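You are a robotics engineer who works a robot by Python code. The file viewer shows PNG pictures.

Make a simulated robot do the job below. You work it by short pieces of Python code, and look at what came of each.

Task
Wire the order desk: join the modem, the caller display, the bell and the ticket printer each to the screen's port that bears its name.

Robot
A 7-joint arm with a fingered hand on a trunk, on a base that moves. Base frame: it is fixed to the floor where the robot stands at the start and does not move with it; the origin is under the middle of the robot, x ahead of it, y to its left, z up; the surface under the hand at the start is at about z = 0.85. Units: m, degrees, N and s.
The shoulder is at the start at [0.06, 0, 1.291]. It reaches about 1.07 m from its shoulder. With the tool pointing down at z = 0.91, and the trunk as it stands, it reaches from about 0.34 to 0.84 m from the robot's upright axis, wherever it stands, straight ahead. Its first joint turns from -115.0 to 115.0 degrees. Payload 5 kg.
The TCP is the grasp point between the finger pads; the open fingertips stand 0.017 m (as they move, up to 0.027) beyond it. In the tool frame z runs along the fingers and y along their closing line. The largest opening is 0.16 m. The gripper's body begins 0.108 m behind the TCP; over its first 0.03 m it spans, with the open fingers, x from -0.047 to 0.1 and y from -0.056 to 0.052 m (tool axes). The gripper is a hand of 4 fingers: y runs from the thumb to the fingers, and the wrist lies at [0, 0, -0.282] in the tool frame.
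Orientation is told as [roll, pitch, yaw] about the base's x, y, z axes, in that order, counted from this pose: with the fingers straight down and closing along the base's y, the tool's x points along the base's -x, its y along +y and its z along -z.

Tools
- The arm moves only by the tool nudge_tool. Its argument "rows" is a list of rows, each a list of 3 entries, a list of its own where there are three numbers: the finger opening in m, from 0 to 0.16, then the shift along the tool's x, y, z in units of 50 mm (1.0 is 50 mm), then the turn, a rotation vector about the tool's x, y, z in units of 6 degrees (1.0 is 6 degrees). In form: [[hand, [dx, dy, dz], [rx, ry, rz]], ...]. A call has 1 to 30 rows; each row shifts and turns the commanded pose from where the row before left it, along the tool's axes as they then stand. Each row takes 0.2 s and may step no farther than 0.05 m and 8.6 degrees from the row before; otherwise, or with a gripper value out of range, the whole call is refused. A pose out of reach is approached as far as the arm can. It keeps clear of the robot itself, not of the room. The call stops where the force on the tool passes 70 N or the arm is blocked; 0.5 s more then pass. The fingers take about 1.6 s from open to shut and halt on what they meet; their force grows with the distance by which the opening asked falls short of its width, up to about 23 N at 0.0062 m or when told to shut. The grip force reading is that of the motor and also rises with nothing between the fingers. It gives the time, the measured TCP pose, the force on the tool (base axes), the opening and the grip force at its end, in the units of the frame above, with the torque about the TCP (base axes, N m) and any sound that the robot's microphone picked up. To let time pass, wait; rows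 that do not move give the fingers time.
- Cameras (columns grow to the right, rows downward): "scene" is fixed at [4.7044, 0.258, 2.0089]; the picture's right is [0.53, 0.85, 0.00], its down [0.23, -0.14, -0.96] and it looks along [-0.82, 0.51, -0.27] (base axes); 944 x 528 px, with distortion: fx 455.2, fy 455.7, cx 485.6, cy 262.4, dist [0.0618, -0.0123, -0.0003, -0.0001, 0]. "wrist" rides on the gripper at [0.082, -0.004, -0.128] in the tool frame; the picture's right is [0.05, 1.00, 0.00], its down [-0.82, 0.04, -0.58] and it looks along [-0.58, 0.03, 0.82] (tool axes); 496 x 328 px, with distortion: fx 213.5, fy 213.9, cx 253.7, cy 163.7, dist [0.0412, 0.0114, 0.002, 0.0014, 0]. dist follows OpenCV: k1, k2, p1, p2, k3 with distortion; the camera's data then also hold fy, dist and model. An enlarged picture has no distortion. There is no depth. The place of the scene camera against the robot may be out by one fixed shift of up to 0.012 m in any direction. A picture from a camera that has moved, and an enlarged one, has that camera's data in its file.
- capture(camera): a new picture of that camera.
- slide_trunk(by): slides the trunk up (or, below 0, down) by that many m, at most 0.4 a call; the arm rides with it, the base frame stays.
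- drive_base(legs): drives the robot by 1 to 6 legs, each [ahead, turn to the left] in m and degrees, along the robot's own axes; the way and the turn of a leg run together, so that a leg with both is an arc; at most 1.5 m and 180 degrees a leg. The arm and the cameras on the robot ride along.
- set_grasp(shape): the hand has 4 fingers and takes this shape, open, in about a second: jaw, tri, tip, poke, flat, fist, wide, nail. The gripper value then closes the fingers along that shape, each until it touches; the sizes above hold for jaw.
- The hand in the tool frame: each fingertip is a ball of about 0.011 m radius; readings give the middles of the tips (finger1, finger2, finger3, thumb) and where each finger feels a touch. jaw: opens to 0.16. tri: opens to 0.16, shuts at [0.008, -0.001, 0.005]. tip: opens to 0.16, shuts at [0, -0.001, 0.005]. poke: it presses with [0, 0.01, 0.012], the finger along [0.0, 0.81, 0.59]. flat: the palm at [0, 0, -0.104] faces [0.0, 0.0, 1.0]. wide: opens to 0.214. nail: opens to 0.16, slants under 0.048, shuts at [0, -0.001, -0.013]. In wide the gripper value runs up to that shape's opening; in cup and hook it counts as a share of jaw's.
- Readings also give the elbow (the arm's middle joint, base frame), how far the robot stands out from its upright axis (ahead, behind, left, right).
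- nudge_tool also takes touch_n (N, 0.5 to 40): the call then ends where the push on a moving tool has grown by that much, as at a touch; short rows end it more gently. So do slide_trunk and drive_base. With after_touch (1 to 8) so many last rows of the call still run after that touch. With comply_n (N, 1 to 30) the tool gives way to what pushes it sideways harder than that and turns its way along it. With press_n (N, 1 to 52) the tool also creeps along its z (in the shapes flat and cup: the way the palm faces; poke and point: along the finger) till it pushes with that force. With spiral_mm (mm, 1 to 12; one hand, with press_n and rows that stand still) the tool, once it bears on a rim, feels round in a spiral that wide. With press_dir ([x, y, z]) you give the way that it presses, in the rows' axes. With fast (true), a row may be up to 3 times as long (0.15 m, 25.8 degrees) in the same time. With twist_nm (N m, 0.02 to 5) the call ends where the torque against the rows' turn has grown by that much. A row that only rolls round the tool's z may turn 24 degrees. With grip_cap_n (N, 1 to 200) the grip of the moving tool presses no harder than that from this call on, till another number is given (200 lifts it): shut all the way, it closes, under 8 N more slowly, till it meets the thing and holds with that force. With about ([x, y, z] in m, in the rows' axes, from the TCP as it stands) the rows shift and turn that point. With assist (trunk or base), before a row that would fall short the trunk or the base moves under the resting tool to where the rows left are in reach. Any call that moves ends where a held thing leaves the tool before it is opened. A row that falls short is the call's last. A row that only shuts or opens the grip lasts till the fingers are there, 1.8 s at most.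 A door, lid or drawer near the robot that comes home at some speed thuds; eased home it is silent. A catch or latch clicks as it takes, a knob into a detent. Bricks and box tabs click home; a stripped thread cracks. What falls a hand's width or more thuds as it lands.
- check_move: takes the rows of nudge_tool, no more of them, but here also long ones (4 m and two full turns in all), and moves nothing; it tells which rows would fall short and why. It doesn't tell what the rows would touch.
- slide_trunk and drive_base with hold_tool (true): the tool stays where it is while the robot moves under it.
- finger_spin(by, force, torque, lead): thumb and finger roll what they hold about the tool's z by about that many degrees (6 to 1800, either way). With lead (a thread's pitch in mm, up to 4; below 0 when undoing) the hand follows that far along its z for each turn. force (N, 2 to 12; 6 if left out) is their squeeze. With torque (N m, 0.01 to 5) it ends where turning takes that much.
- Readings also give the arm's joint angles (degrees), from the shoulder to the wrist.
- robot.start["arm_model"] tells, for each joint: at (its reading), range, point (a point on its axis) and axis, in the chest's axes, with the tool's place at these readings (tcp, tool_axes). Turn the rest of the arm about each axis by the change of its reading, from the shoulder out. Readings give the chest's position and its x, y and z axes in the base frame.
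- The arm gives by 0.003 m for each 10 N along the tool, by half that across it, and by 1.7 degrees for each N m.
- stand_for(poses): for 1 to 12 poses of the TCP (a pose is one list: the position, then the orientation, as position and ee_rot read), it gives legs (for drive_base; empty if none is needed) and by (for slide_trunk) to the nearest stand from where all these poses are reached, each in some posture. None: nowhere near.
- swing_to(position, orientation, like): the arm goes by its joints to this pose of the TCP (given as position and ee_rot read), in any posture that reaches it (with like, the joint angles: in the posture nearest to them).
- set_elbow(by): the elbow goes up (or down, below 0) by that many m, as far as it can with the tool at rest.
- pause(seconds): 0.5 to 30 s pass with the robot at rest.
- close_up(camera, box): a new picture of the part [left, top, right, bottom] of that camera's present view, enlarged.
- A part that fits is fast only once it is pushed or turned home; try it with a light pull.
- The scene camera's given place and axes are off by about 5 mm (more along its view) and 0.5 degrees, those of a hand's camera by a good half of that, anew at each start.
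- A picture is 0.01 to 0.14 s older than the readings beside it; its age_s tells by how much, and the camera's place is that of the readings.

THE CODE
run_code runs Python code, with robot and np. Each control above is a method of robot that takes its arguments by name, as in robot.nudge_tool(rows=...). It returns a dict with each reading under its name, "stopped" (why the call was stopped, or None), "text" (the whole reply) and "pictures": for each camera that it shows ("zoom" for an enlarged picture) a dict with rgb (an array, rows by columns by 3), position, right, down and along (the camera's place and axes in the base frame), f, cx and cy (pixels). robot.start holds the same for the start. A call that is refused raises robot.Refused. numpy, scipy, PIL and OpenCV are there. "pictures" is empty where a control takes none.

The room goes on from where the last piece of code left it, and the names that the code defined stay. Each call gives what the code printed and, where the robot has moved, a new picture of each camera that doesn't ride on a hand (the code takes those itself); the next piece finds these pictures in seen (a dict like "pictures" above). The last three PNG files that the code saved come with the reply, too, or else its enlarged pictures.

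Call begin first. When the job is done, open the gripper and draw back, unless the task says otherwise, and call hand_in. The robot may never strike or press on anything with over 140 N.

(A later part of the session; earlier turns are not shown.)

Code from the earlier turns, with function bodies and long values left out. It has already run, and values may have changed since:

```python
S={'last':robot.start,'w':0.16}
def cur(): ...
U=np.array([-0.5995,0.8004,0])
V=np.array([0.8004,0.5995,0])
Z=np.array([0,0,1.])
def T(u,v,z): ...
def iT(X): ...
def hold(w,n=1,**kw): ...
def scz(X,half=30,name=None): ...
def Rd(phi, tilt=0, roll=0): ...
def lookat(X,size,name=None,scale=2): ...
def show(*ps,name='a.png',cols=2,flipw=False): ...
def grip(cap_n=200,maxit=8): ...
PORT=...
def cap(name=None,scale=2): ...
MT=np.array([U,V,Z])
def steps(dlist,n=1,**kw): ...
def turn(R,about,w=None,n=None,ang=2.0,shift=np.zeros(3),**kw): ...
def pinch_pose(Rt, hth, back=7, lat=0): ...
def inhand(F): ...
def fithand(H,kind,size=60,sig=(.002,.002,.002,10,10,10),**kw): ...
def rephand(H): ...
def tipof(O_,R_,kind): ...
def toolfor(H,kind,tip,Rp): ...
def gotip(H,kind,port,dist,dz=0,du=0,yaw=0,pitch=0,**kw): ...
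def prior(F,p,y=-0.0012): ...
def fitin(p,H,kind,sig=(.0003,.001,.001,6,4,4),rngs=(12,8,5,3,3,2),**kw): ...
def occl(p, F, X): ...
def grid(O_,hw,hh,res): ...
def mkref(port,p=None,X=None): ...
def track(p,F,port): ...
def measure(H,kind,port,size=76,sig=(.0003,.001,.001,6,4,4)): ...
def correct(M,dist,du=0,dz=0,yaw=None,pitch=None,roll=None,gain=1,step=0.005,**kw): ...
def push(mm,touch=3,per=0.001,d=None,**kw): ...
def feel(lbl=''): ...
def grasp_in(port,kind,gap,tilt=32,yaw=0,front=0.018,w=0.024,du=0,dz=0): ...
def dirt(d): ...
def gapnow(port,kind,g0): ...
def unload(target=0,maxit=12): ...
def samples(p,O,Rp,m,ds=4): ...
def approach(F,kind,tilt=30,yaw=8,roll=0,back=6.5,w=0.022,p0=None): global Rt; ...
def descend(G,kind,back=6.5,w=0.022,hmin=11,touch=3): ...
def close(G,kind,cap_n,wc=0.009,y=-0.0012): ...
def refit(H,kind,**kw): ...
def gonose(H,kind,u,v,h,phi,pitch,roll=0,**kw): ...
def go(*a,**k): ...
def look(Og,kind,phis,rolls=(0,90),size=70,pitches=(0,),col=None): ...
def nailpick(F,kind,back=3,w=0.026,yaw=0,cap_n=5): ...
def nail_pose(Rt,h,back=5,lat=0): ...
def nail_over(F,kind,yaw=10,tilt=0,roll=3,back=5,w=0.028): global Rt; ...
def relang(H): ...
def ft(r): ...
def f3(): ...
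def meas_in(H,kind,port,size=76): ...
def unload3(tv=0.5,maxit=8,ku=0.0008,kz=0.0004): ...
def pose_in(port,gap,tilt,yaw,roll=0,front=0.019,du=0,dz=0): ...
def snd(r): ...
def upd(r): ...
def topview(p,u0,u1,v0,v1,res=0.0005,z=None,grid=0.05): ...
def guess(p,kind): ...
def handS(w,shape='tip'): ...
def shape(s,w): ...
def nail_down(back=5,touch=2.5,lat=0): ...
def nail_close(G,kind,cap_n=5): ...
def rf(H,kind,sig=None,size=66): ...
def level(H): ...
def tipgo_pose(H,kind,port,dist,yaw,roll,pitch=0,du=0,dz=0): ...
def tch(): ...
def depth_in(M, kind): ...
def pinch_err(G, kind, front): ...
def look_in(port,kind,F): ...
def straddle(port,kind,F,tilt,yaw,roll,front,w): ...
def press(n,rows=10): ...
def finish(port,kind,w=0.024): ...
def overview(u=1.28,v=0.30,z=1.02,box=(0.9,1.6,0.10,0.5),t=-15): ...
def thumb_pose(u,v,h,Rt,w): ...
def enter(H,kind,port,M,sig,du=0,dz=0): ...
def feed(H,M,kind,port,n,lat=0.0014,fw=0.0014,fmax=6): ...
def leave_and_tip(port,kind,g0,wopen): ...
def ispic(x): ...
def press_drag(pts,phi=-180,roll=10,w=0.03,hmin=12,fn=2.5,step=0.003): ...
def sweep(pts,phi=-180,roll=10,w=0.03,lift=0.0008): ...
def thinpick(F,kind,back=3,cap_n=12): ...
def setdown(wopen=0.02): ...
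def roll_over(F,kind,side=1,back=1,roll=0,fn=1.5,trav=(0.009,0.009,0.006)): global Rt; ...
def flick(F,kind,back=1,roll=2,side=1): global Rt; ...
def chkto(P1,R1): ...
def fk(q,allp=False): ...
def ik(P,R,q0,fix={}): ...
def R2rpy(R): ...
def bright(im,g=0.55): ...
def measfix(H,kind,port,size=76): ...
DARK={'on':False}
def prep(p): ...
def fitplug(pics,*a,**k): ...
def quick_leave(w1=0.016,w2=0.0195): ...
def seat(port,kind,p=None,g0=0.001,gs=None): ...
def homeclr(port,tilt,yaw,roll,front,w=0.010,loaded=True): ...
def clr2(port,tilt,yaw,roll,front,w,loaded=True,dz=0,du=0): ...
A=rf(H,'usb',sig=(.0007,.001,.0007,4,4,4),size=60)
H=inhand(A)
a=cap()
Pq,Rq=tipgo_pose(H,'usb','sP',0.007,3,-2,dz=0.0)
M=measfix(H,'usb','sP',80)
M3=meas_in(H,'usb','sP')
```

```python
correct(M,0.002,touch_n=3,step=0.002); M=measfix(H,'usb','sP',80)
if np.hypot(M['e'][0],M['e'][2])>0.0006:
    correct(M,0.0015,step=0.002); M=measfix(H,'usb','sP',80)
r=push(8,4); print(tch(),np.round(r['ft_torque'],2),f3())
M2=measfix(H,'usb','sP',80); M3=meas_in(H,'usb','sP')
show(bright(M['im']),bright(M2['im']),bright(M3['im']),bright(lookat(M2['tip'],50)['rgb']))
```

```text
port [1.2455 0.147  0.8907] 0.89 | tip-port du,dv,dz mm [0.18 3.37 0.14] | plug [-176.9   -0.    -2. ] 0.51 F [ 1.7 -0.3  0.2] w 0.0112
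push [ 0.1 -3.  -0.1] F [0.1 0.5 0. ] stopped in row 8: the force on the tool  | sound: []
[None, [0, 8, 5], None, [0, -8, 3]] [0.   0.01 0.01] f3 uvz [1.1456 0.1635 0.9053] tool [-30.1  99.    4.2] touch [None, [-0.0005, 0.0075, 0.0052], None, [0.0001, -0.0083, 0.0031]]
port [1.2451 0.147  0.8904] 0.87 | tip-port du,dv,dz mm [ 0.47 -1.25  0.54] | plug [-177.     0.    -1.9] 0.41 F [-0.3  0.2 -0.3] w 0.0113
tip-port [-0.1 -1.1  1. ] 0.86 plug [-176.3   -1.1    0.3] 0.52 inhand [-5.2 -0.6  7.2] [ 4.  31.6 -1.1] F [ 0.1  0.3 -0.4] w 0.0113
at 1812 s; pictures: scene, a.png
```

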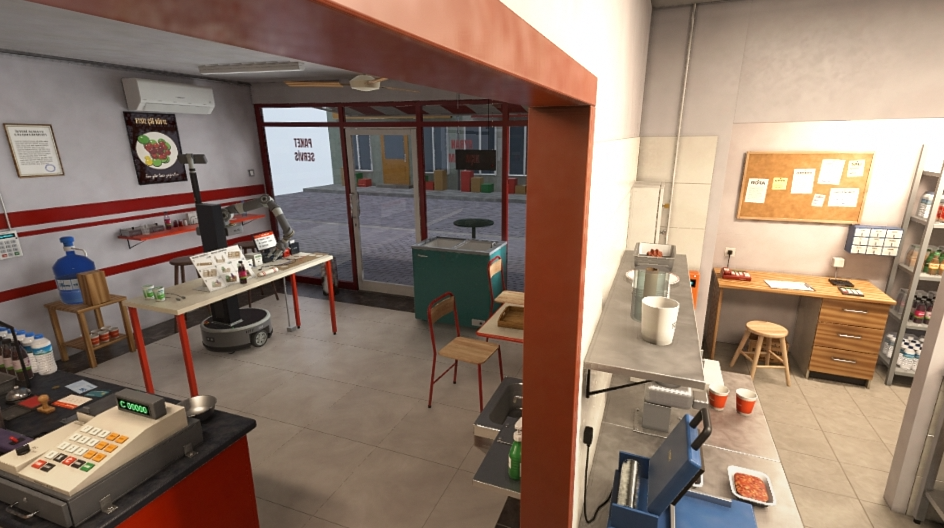

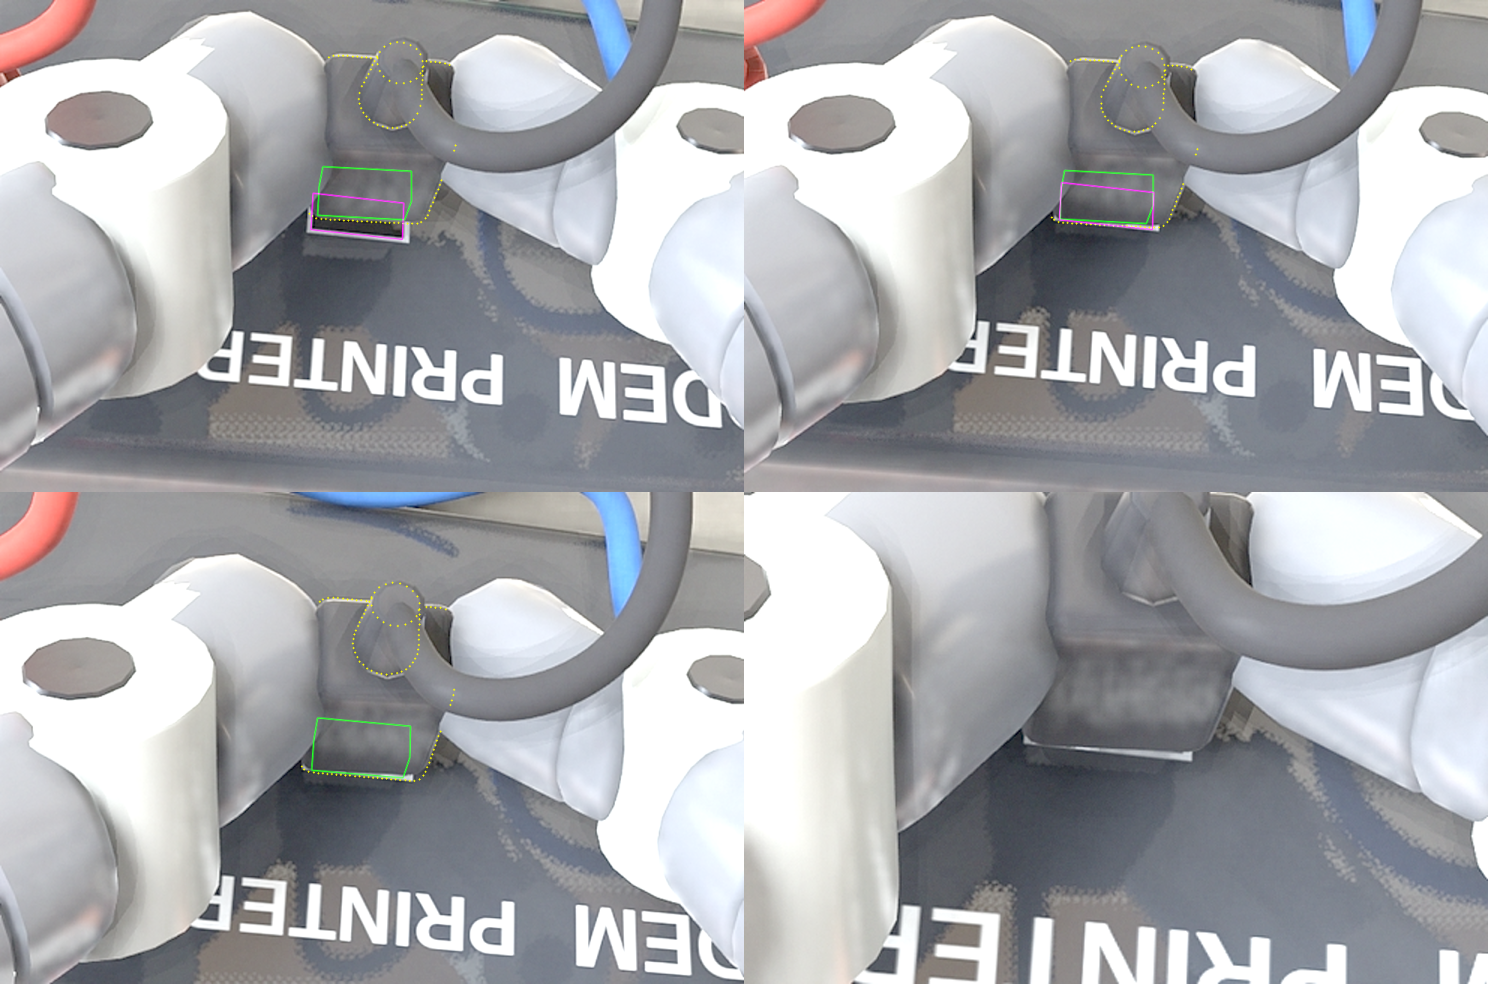

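```python
r=press(5,6); M2=measfix(H,'usb','sP',80); print(np.round(S['last']['ft_torque'],2),f3())
show(bright(M2['im']),bright(lookat(M2['tip'],50)['rgb']))
```

```text
press 5 None [0.6 4.5 0.6] [1.2476 0.1772 0.8945] w 0.0113 [None, [0, 8, 5], None, [0, -8, 5]] []
port [1.2459 0.147  0.8907] 0.88 | tip-port du,dv,dz mm [ 0.44 -1.65  0.62] | plug [-177.     0.1   -2.1] 0.40 F [ 0.2  4.5 -0.5] w 0.0113
[-0.01 -0.05  0.02] f3 uvz [1.1456 0.1635 0.9057] tool [-30.1  99.    4.2] touch [None, [-0.0005, 0.0082, 0.0051], None, [0.0, -0.0085, 0.0035]]
at 1814 s; pictures: scene, a.png
```

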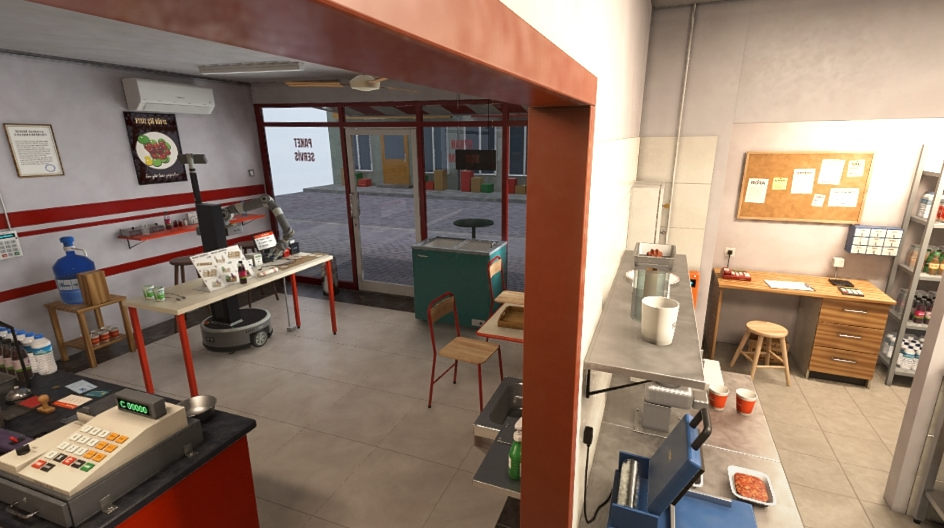

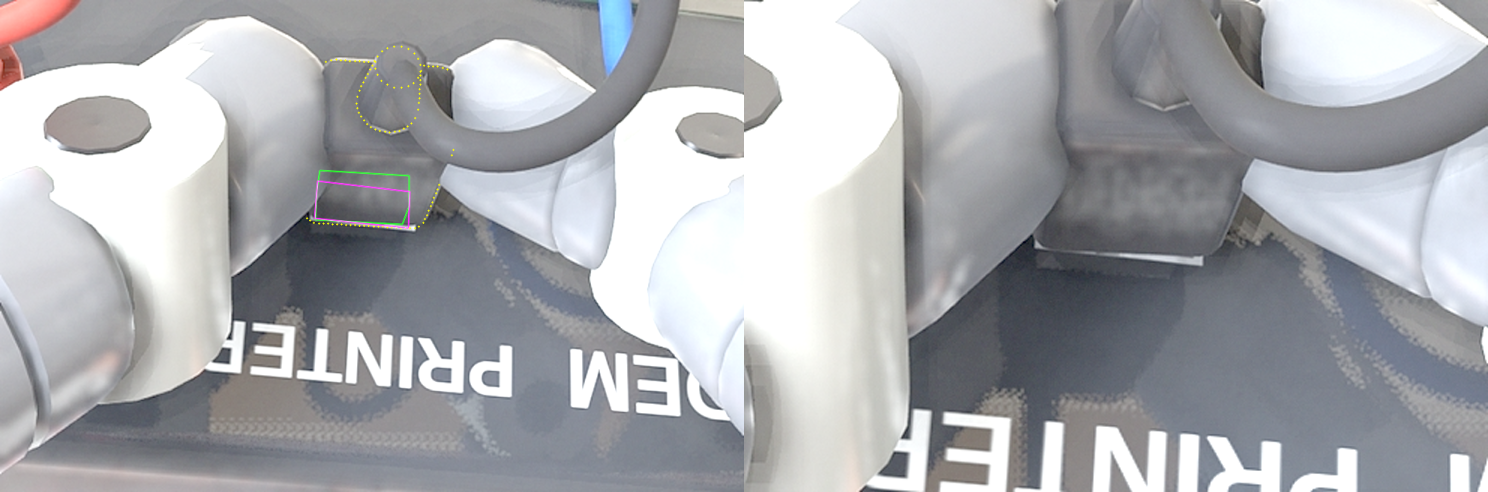

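```python
def slide(d,n=3,fn=4,port='sP'):
    r=steps([d/n]*n+[np.zeros(3)]*2,press_n=fn,press_dir=dirt(-V)); M=measfix(H,'usb',port,80); return M
M2=slide(-Z*0.0012-U*0.0004); M2=slide(-Z*0.001)
show(bright(M2['im']),bright(lookat(M2['tip'],50)['rgb']))
```

```text
port [1.2457 0.147  0.8906] 0.95 | tip-port du,dv,dz mm [-0.11 -4.02 -0.73] | plug [-177.    0.   -2.] 0.39 F [0.7 4.4 0.8] w 0.0113
port [1.2447 0.147  0.8908] 0.90 | tip-port du,dv,dz mm [ 0.06 -2.55 -0.72] | plug [-177.     0.1   -2.1] 0.38 F [1.3 3.7 0.9] w 0.0113
at 1818 s; pictures: scene, a.png
```

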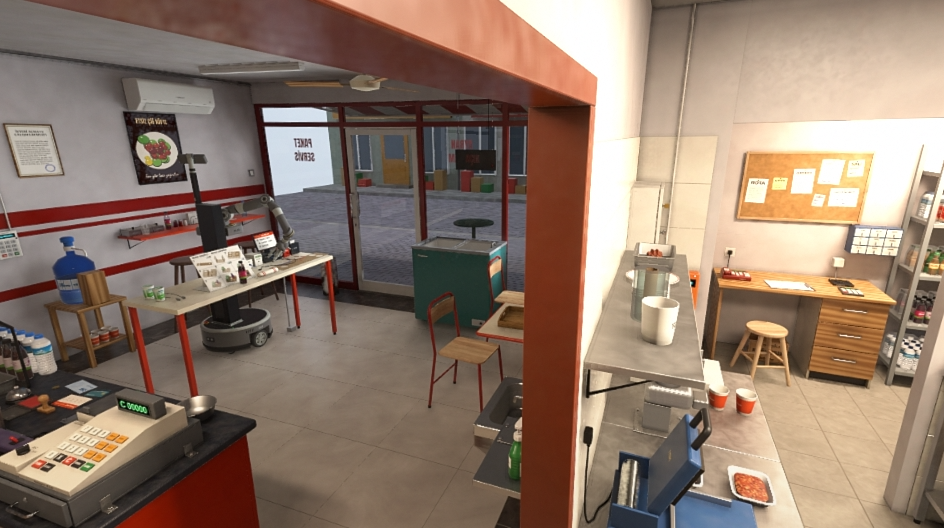

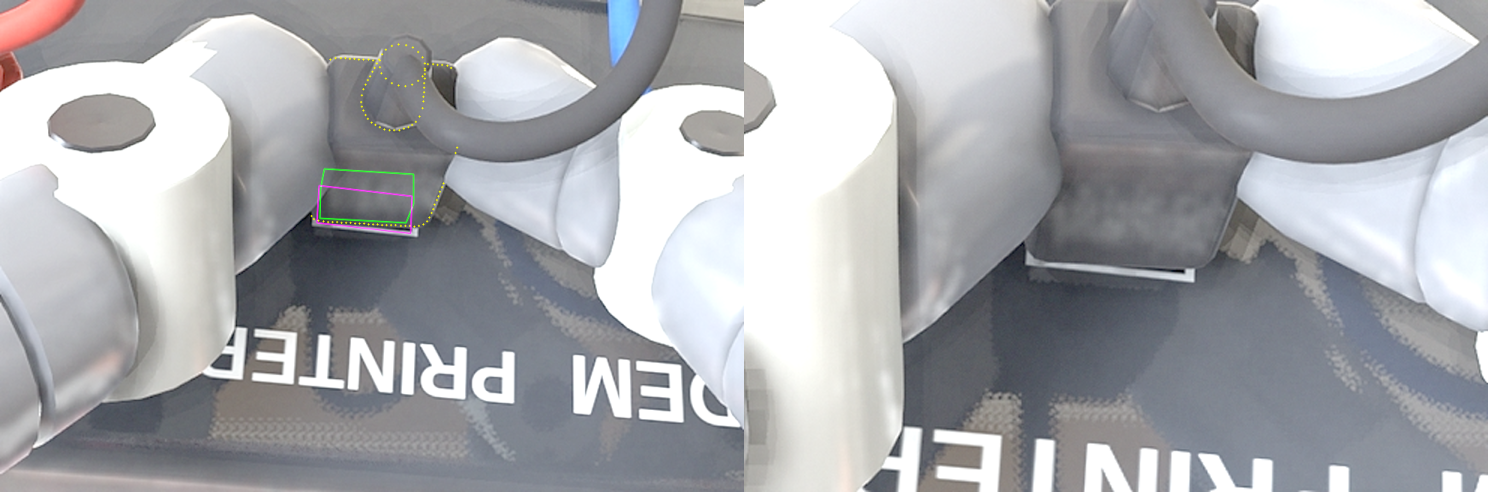

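```python
M2=slide(Z*0.0012-U*0.0006,fn=5)
r=press(8,6); M2=measfix(H,'usb','sP',80); M3=meas_in(H,'usb','sP'); print(np.round(S['last']['ft_torque'],2),f3())
show(bright(M2['im']),bright(lookat(M2['tip'],50)['rgb']))
```

```text
port [1.2459 0.147  0.8915] 0.91 | tip-port du,dv,dz mm [-0.16 -2.76 -0.02] | plug [-177.     0.1   -2.1] 0.37 F [2.3 5.7 0.1] w 0.0113
press 8 None [1.7 9.4 0.2] [1.2463 0.1735 0.8948] w 0.0115 [None, [0, 8, 5], None, [-1, -8, 4]] []
port [1.2447 0.147  0.8916] 0.90 | tip-port du,dv,dz mm [-0.18 -4.05  0.04] | plug [-176.9    0.2   -2. ] 0.42 F [ 1.4  8.7 -0.4] w 0.0115
tip-port [-0.5 -3.9  0.3] 0.90 plug [-176.8   -0.8   -0.1] 0.53 inhand [-5.1 -0.5  7.4] [ 4.7 31.8 -0.8] F [1.7 8.2 0.1] w 0.0115 
[ 0.02 -0.05  0.  ] f3 uvz [1.1442 0.1597 0.9057] tool [-30.1  99.    4.2] touch [None, [-0.0002, 0.0083, 0.0045], None, [-0.001, -0.008, 0.0036]]
at 1822 s; pictures: scene, a.png
```

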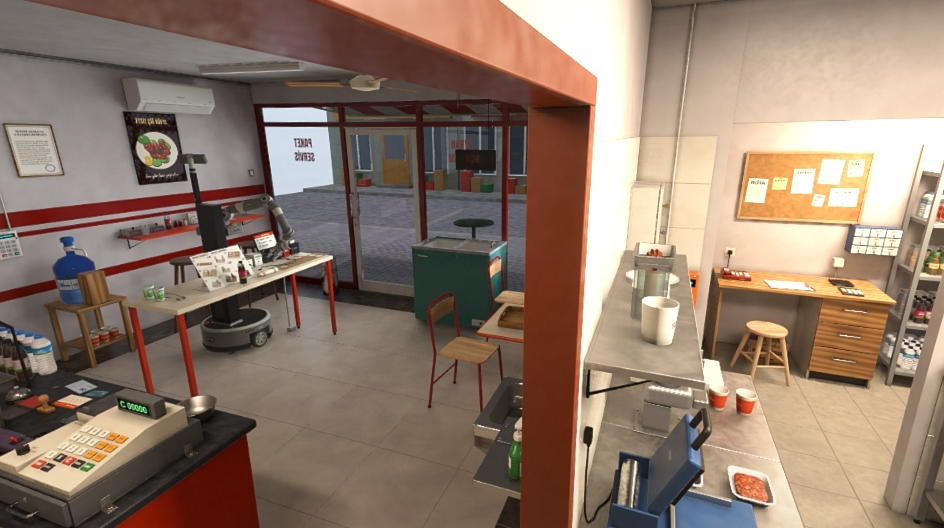

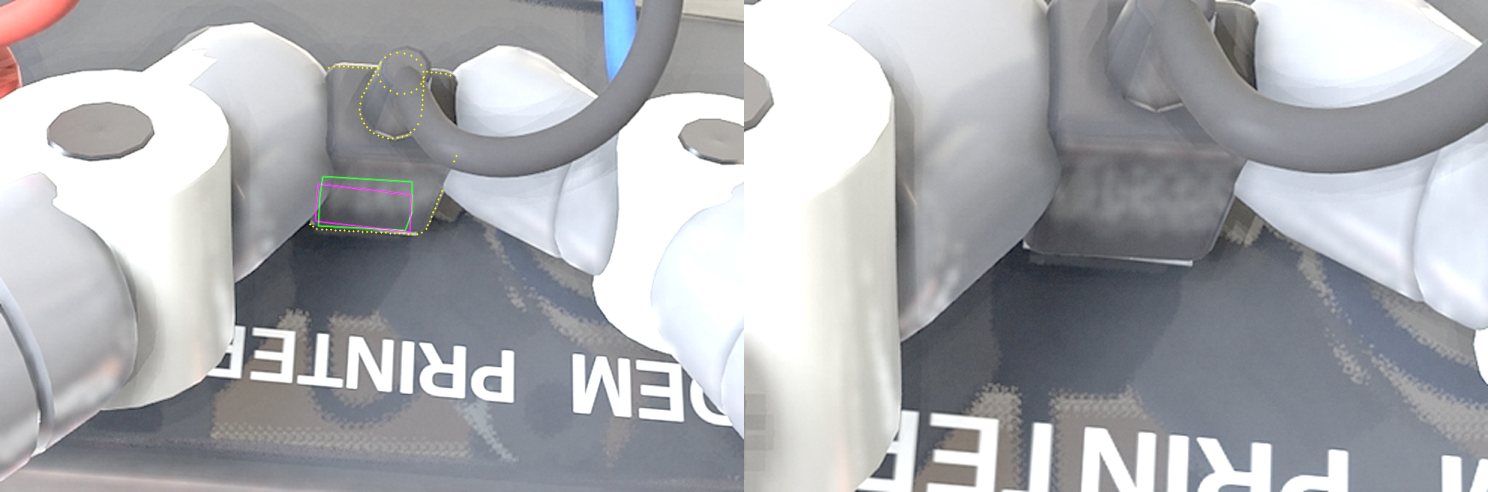

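```python
r=press(12,6); M2=measfix(H,'usb','sP',80); print(np.round(S['last']['ft_torque'],2),f3())
show(bright(M2['im']),bright(lookat(M2['tip'],50)['rgb']))
```

```text
press 12 None [ 1.4 11.   0. ] [1.2471 0.1731 0.8944] w 0.0115 [None, [-1, 8, 5], None, [-1, -8, 5]] []
port [1.2457 0.147  0.8908] 0.90 | tip-port du,dv,dz mm [-0.21 -4.53 -0.15] | plug [-177.     0.2   -2. ] 0.44 F [ 2.2 10.7  0.1] w 0.0115
[-0.03 -0.07 -0.05] f3 uvz [1.145  0.1591 0.9053] tool [-30.1  99.    4.2] touch [None, [-0.0011, 0.0082, 0.0056], None, [-0.0008, -0.0085, 0.0039]]
at 1824 s; pictures: scene, a.png
```

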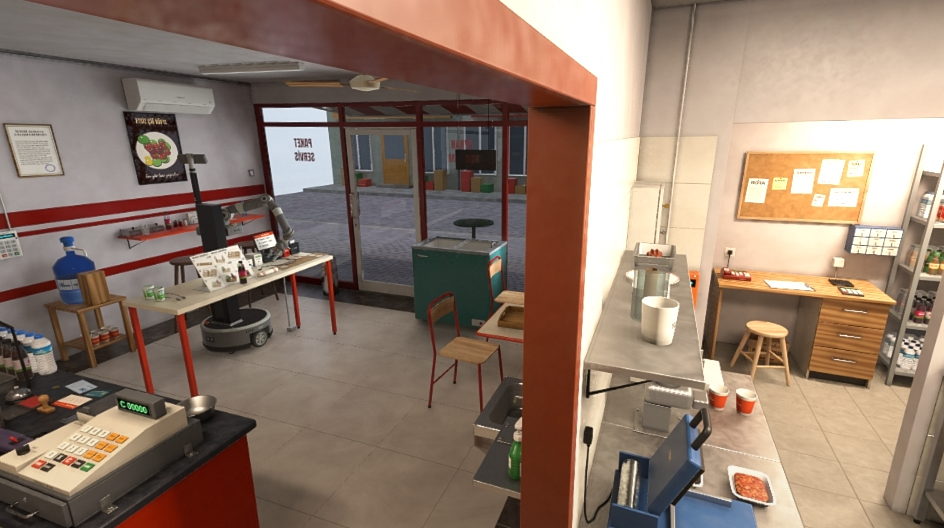

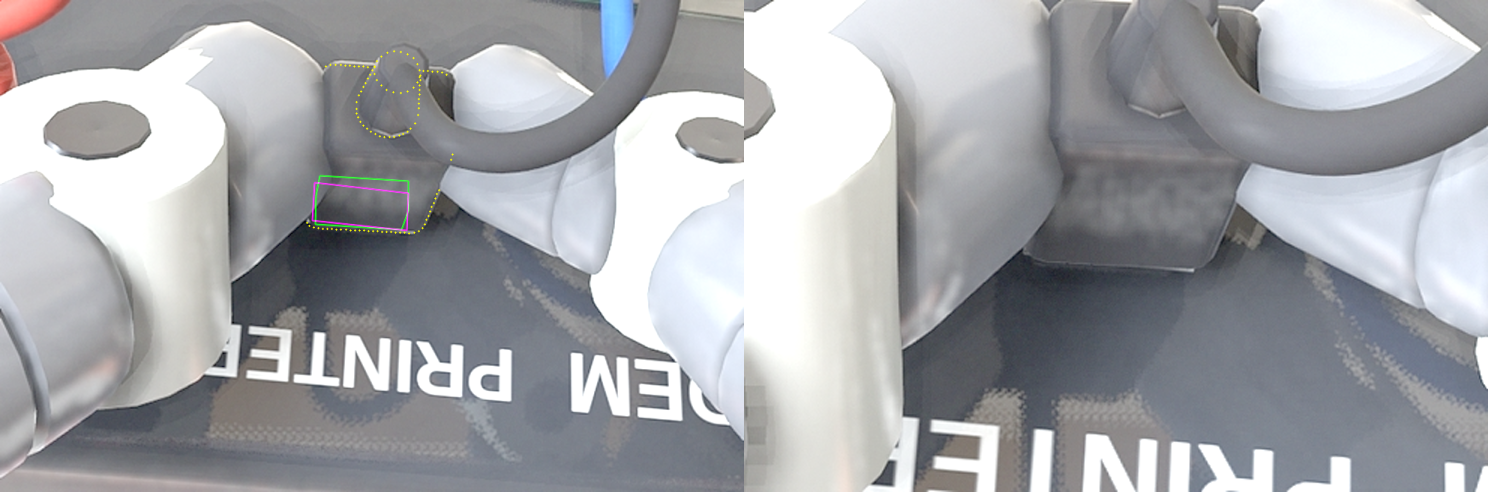

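```python
unload3(1.0)
r=hold(0.0175,5); print(ft(r),tch(),np.round(MT@r['contact_force'],1))
upd(robot.pause(seconds=1.5)); print(ft(S['last']),tch())
P,R=cur(); Fq=dict(Oc=P+R@H[0],R=R@H[1],gap=0.0045)
G=look_in('sP','usb',Fq); im1=G['im']
r=turn(Rd(-180+11.5,33,-3),[0,-0.001,0.005],ang=1.5,touch_n=3); print(r['stopped'],tch())
G=look_in('sP','usb',G); print(np.round(MT@pinch_err(G,'usb',0.0205)*1000,1))
show(bright(im1),bright(G['im']),cap())
```

```text
unload [1.2472 0.1738 0.8936] [ 0.4  1.5 -0.3]
w 0.0173 g 0.0 f1 [29.4, 121.5, -11.7] f2 [0.6, 19.6, 6.7] f3 [-30.2, 120.8, -10.3] th [0.8, -20.4, 4.1] [None, None, None, None] [ 0.8 -0.3  0. ]
w 0.0151 g 0.0 f1 [30.1, 122.7, -12.3] f2 [-0.1, 18.9, 7.8] f3 [-29.5, 119.9, -10.0] th [0.0, -22.4, 3.6] [None, None, None, None]
plug [1.2467 0.1643 0.8901] [-176.1   -0.9   -2. ] 0.53 0.92 ray -0.7 port [1.2457 0.147  0.8903]
None [None, None, None, None]
plug [1.246  0.1643 0.8906] [-176.7   -0.3   -2.1] 0.53 0.89 ray 0.5 port [1.2452 0.147  0.8908]
[-0.5  1.2  1.9]
at 1838 s; pictures: scene, a.png
```

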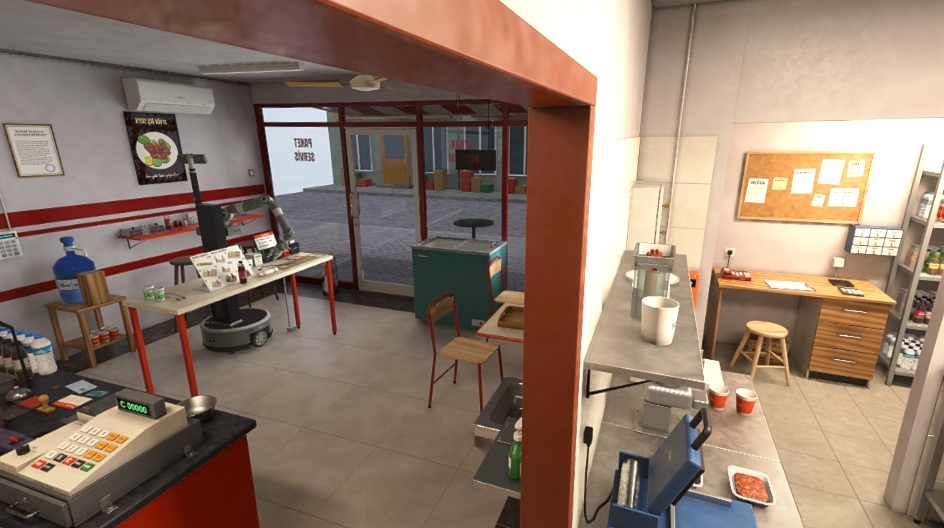

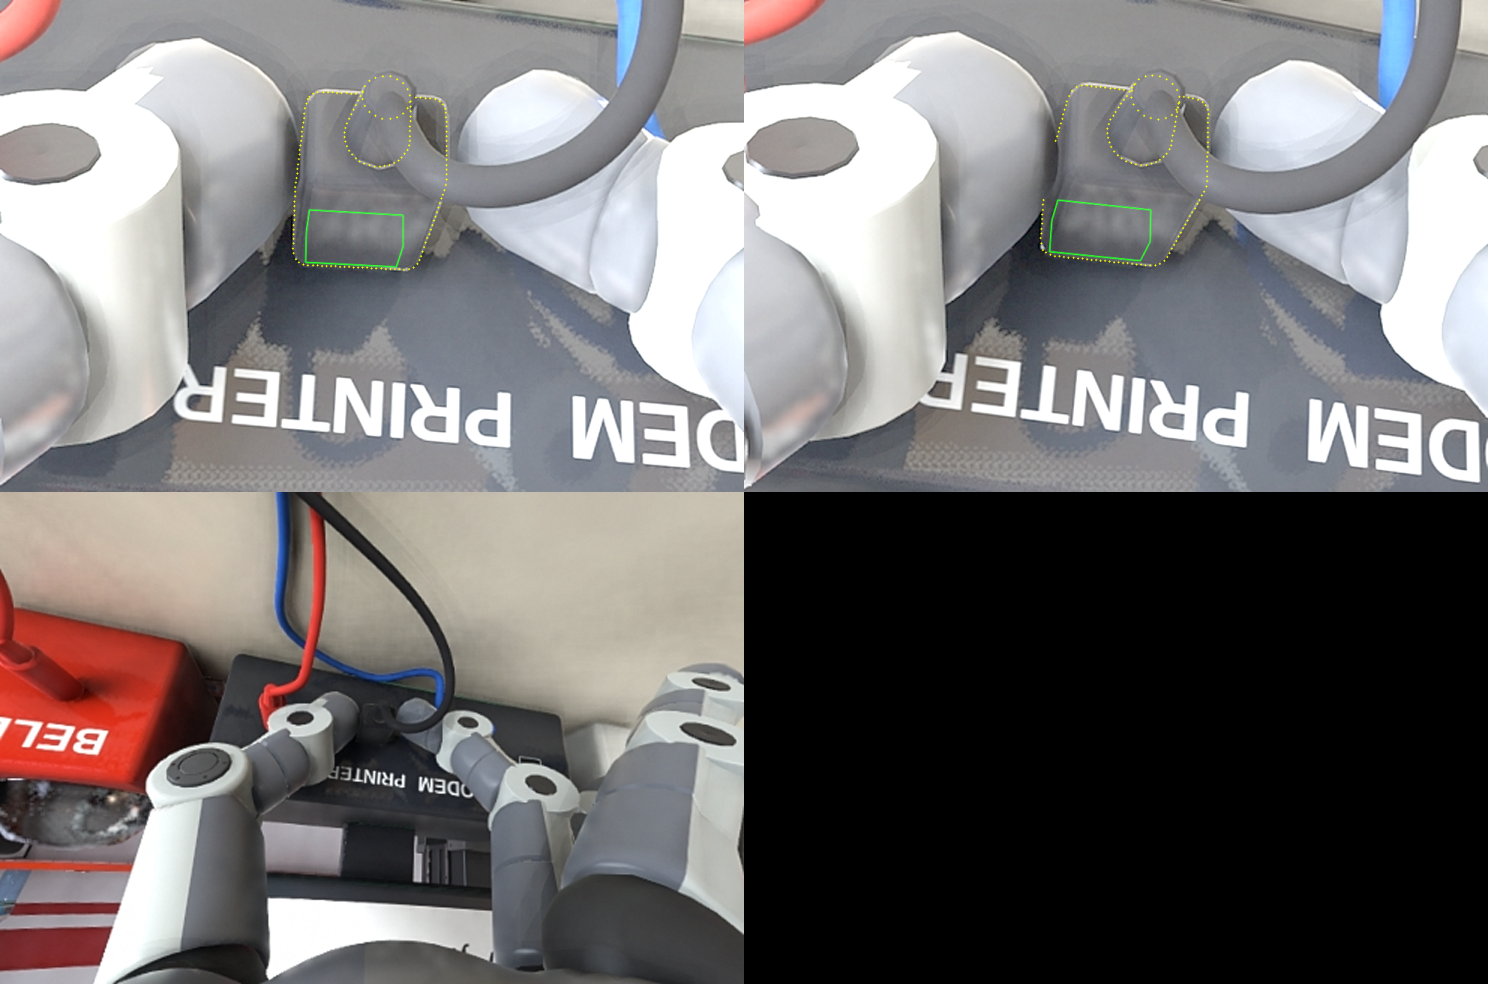

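```python
d=pinch_err(G,'usb',0.0195); steps([d/2]*2)
r=grip(200); unload3(0)
steps([-U*0.0005]*2)
r=press(12,6); print(f3()); r=press(17,8); print(f3(),np.round(r['ft_torque'],2))
show(bright(lookat(T(*PORT['sP'])+V*0.012+Z*0.006,76)['rgb']),cap())
```

```text
grip 0.0084 22.3 [[0.0295, 0.1082, -0.0013], [-0.0006, 0.0149, 0.0075], [-0.0302, 0.0972, 0.0042], [0.0003, -0.018, 0.005]] [None, [0.0009, 0.0084, 0.0062], None, [-0.0015, -0.008, 0.0046]]
unload [1.2472 0.1738 0.8946] [-0.6  0.2 -0.1]
press 12 None [ 0.4 13.   0.1] [1.2465 0.1729 0.8958] w 0.0085 [None, [1, 10, 6], None, [-1, -8, 5]] []
f3 uvz [1.1453 0.1653 0.9042] tool [-30.2  97.2   4.2] touch [None, [0.0013, 0.0095, 0.0059], None, [-0.0012, -0.0085, 0.0052]]
press 17 None [ 2.2 16.1  0.2] [1.2464 0.1722 0.8962] w 0.0088 [None, [1, 9, 5], None, [-1, -8, 5]] []
f3 uvz [1.1452 0.1646 0.9044] tool [-30.2  97.2   4.2] touch [None, [0.0011, 0.0089, 0.0054], None, [-0.0009, -0.0078, 0.005]] [-0.01 -0.16 -0.03]
at 1847 s; pictures: scene, a.png
```

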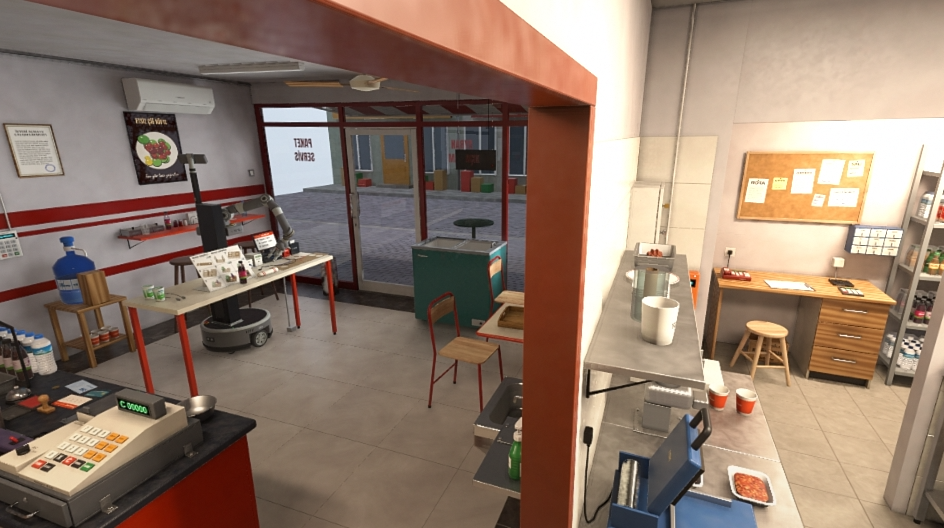

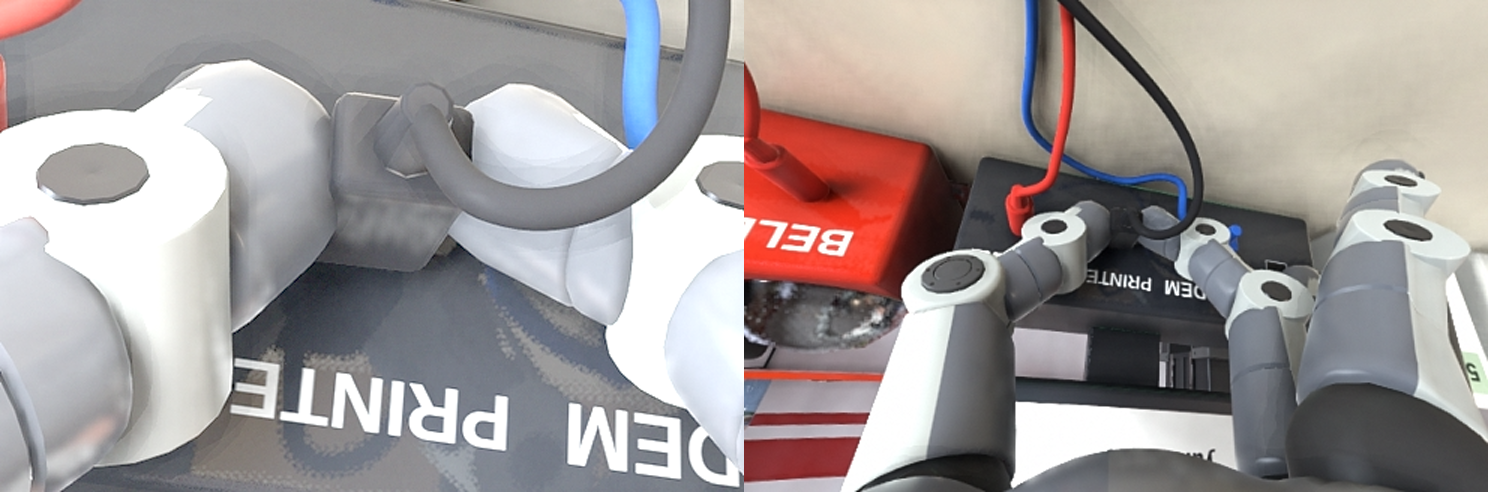

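```python
r=press(22,8); print(f3(),np.round(r['ft_torque'],2))
show(bright(lookat(T(*PORT['sP'])+V*0.012+Z*0.006,76)['rgb']),scz(T(1.24,0.17,0.89),7))
```

```text
press 22 None [ 1.5 22.7 -0.1] [1.2471 0.1691 0.8977] w 0.0089 [None, [1, 8, 7], None, [-1, -8, 5]] []
f3 uvz [1.1458 0.1617 0.9061] tool [-30.2  97.2   4.2] touch [None, [0.0009, 0.0081, 0.0066], None, [-0.0007, -0.0084, 0.0046]] [ 0.01 -0.16 -0.04]
at 1849 s; pictures: scene, a.png
```

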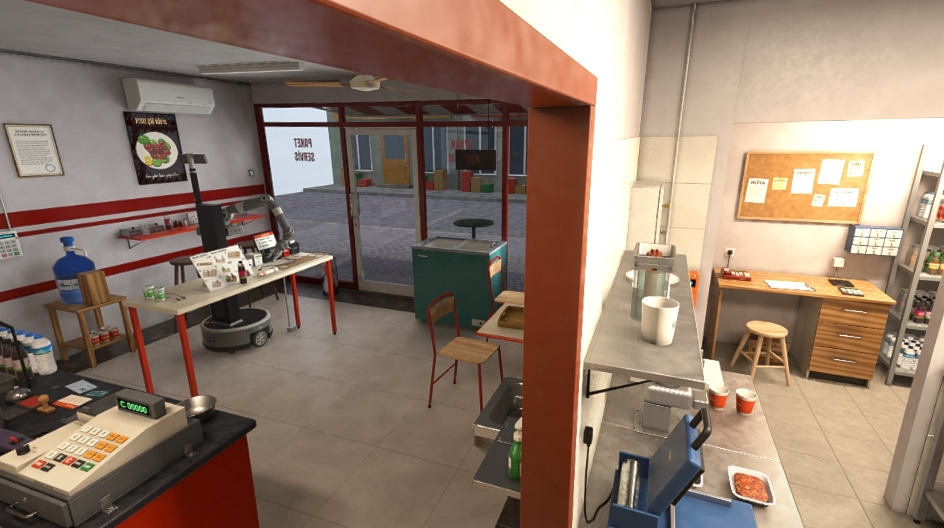

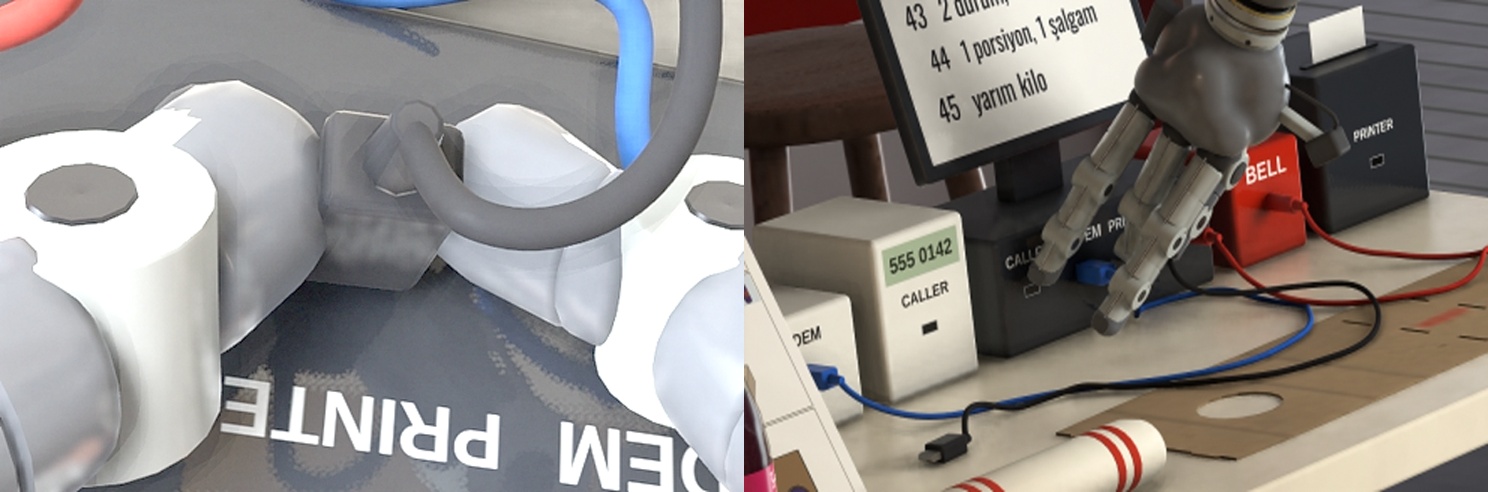

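```python
Fq=dict(G); Fq['gap']=0.001; Fq['Oc']=G['Oc']-V*0.0035+Z*0.001
G1=look_in('sP','usb',Fq)
r=steps([-Z*0.0005-U*0.0002]*5+[np.zeros(3)]*3,press_n=22,press_dir=dirt(-V)); print(np.round(MT@r['contact_force'],1),iT(cur()[0]),tch(),np.round(r['ft_torque'],2))
G2=look_in('sP','usb',G1)
show(bright(G1['im']),bright(G2['im']))
```

```text
plug [1.245  0.1608 0.8915] [-177.4    1.1   -1.1] 0.54 0.87 ray 1.7 port [1.2452 0.147  0.8922]
!! ['heard: snap']
[ 3.8 21.6  1.3] [1.248  0.1675 0.8951] [None, [0, 9, 6], None, [-4, -10, 8]] [ 0.07 -0.09 -0.25]
plug [1.2464 0.1608 0.8907] [-177.4   -0.6   -2. ] 0.45 0.88 ray -0.9 port [1.2458 0.147  0.8906]
at 1851 s; pictures: scene, a.png
```

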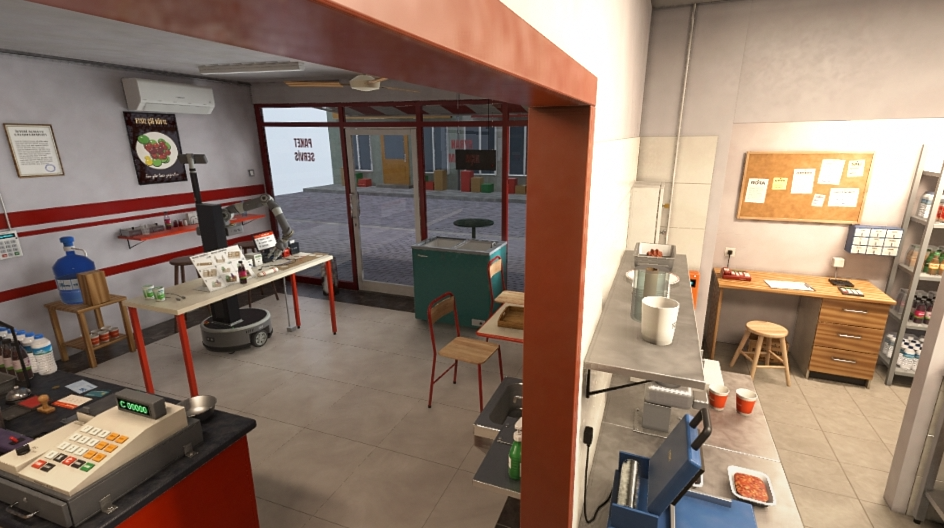

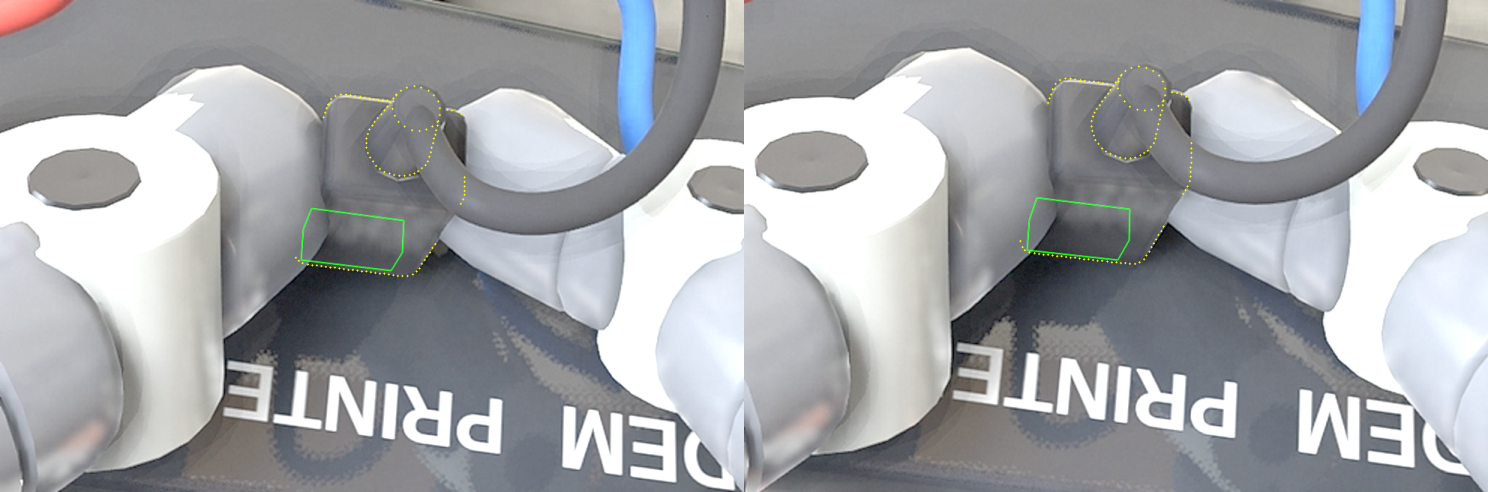

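```python
F=finish('sP','usb',w=0.0195)
show(bright(F['im']),cap())
```

```text
unload [1.2462 0.1681 0.8946] [3.2 1.  3. ]
unload [1.2464 0.167  0.8944] [ 1.5 -3.2  1.7]
pull moved mm -1.1
unload [1.2465 0.1669 0.8944] [ 2.5 -0.9  1.6]
unload [1.247  0.1669 0.8947] [-0.3 -0.4  1. ]
[None, None, None, [-8, -26, 19]]
[None, None, None, None] [-0.5, -0.3, -0.2]
go [1.2464 0.2109 0.944 ] clr 0.01 thumb sbase F [0.8, 0.3, 0.7] J [48, 53, -40, 103, 28, 61, 52]  
go [1.2432 0.2045 0.9307] clr 0.0164 f3 sbase F [-0.6, 0.7, -0.3] J [45, 46, -36, 119, 51, 31, 48]  
[np.float32(0.87), np.float32(0.87), np.float32(0.87), np.float32(0.87), np.float32(0.87), np.float32(0.87), np.float32(0.87), np.float32(0.79), np.float32(0.76), np.float32(0.76), np.float32(0.4), np.float32(0.38)]
sP gap body-face mm 1.23 ray shift -4.3 [-177.     2.9   -1.4] 0.87 0.98 port [1.2451 0.147  0.8921]
at 1872 s; pictures: scene, a.png
```

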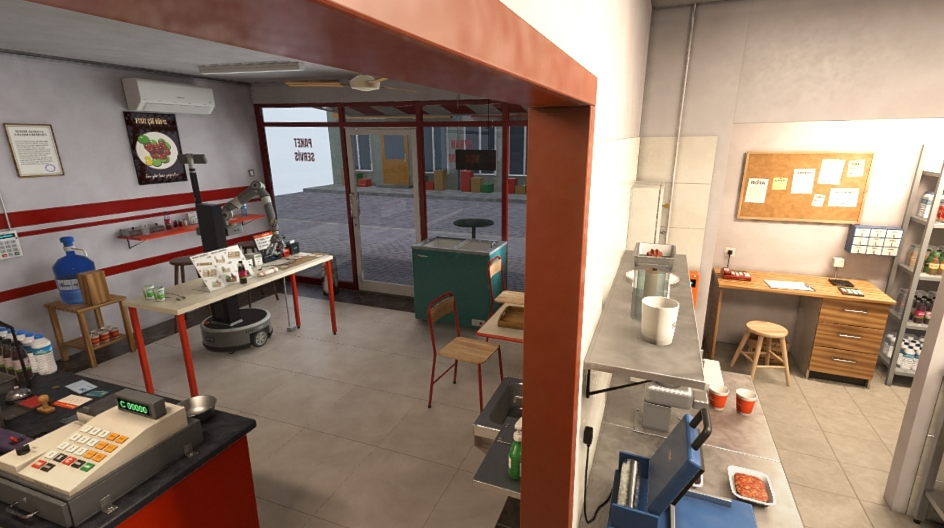

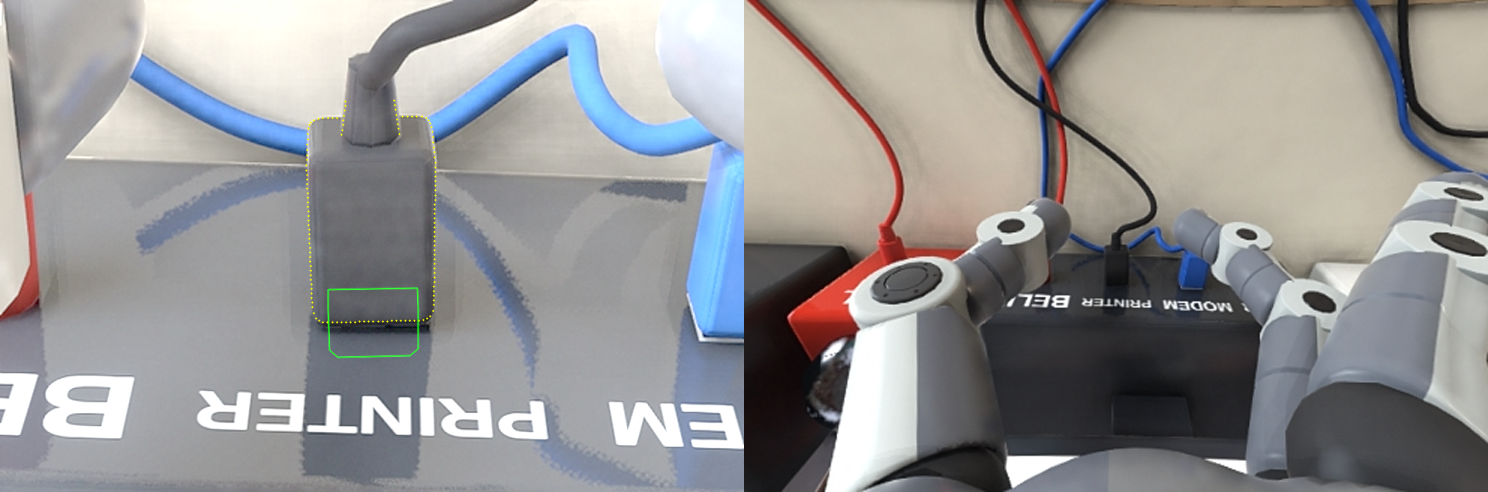

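```python
a=lookat(T(*PORT['sP'])+V*0.004+Z*0.005,36)
go(1.2455,0.19,0.945,Rd(-180,-14),w=0.07,margin=0.002,ang=3); upd(robot.pause(seconds=0.5))
b=lookat(T(*PORT['sP'])+V*0.004+Z*0.005,36); c=lookat(T(*PORT['sP'])+V*0.01+Z*0.005,110)
show(bright(a['rgb']),bright(b['rgb']),bright(c['rgb']))
```

```text
go [1.2468 0.19   0.945 ] clr 0.0119 f3 sbase F [0.3, -0.3, -0.8] J [50, 38, -27, 128, 68, 14, 38]
at 1874 s; pictures: scene, a.png
```

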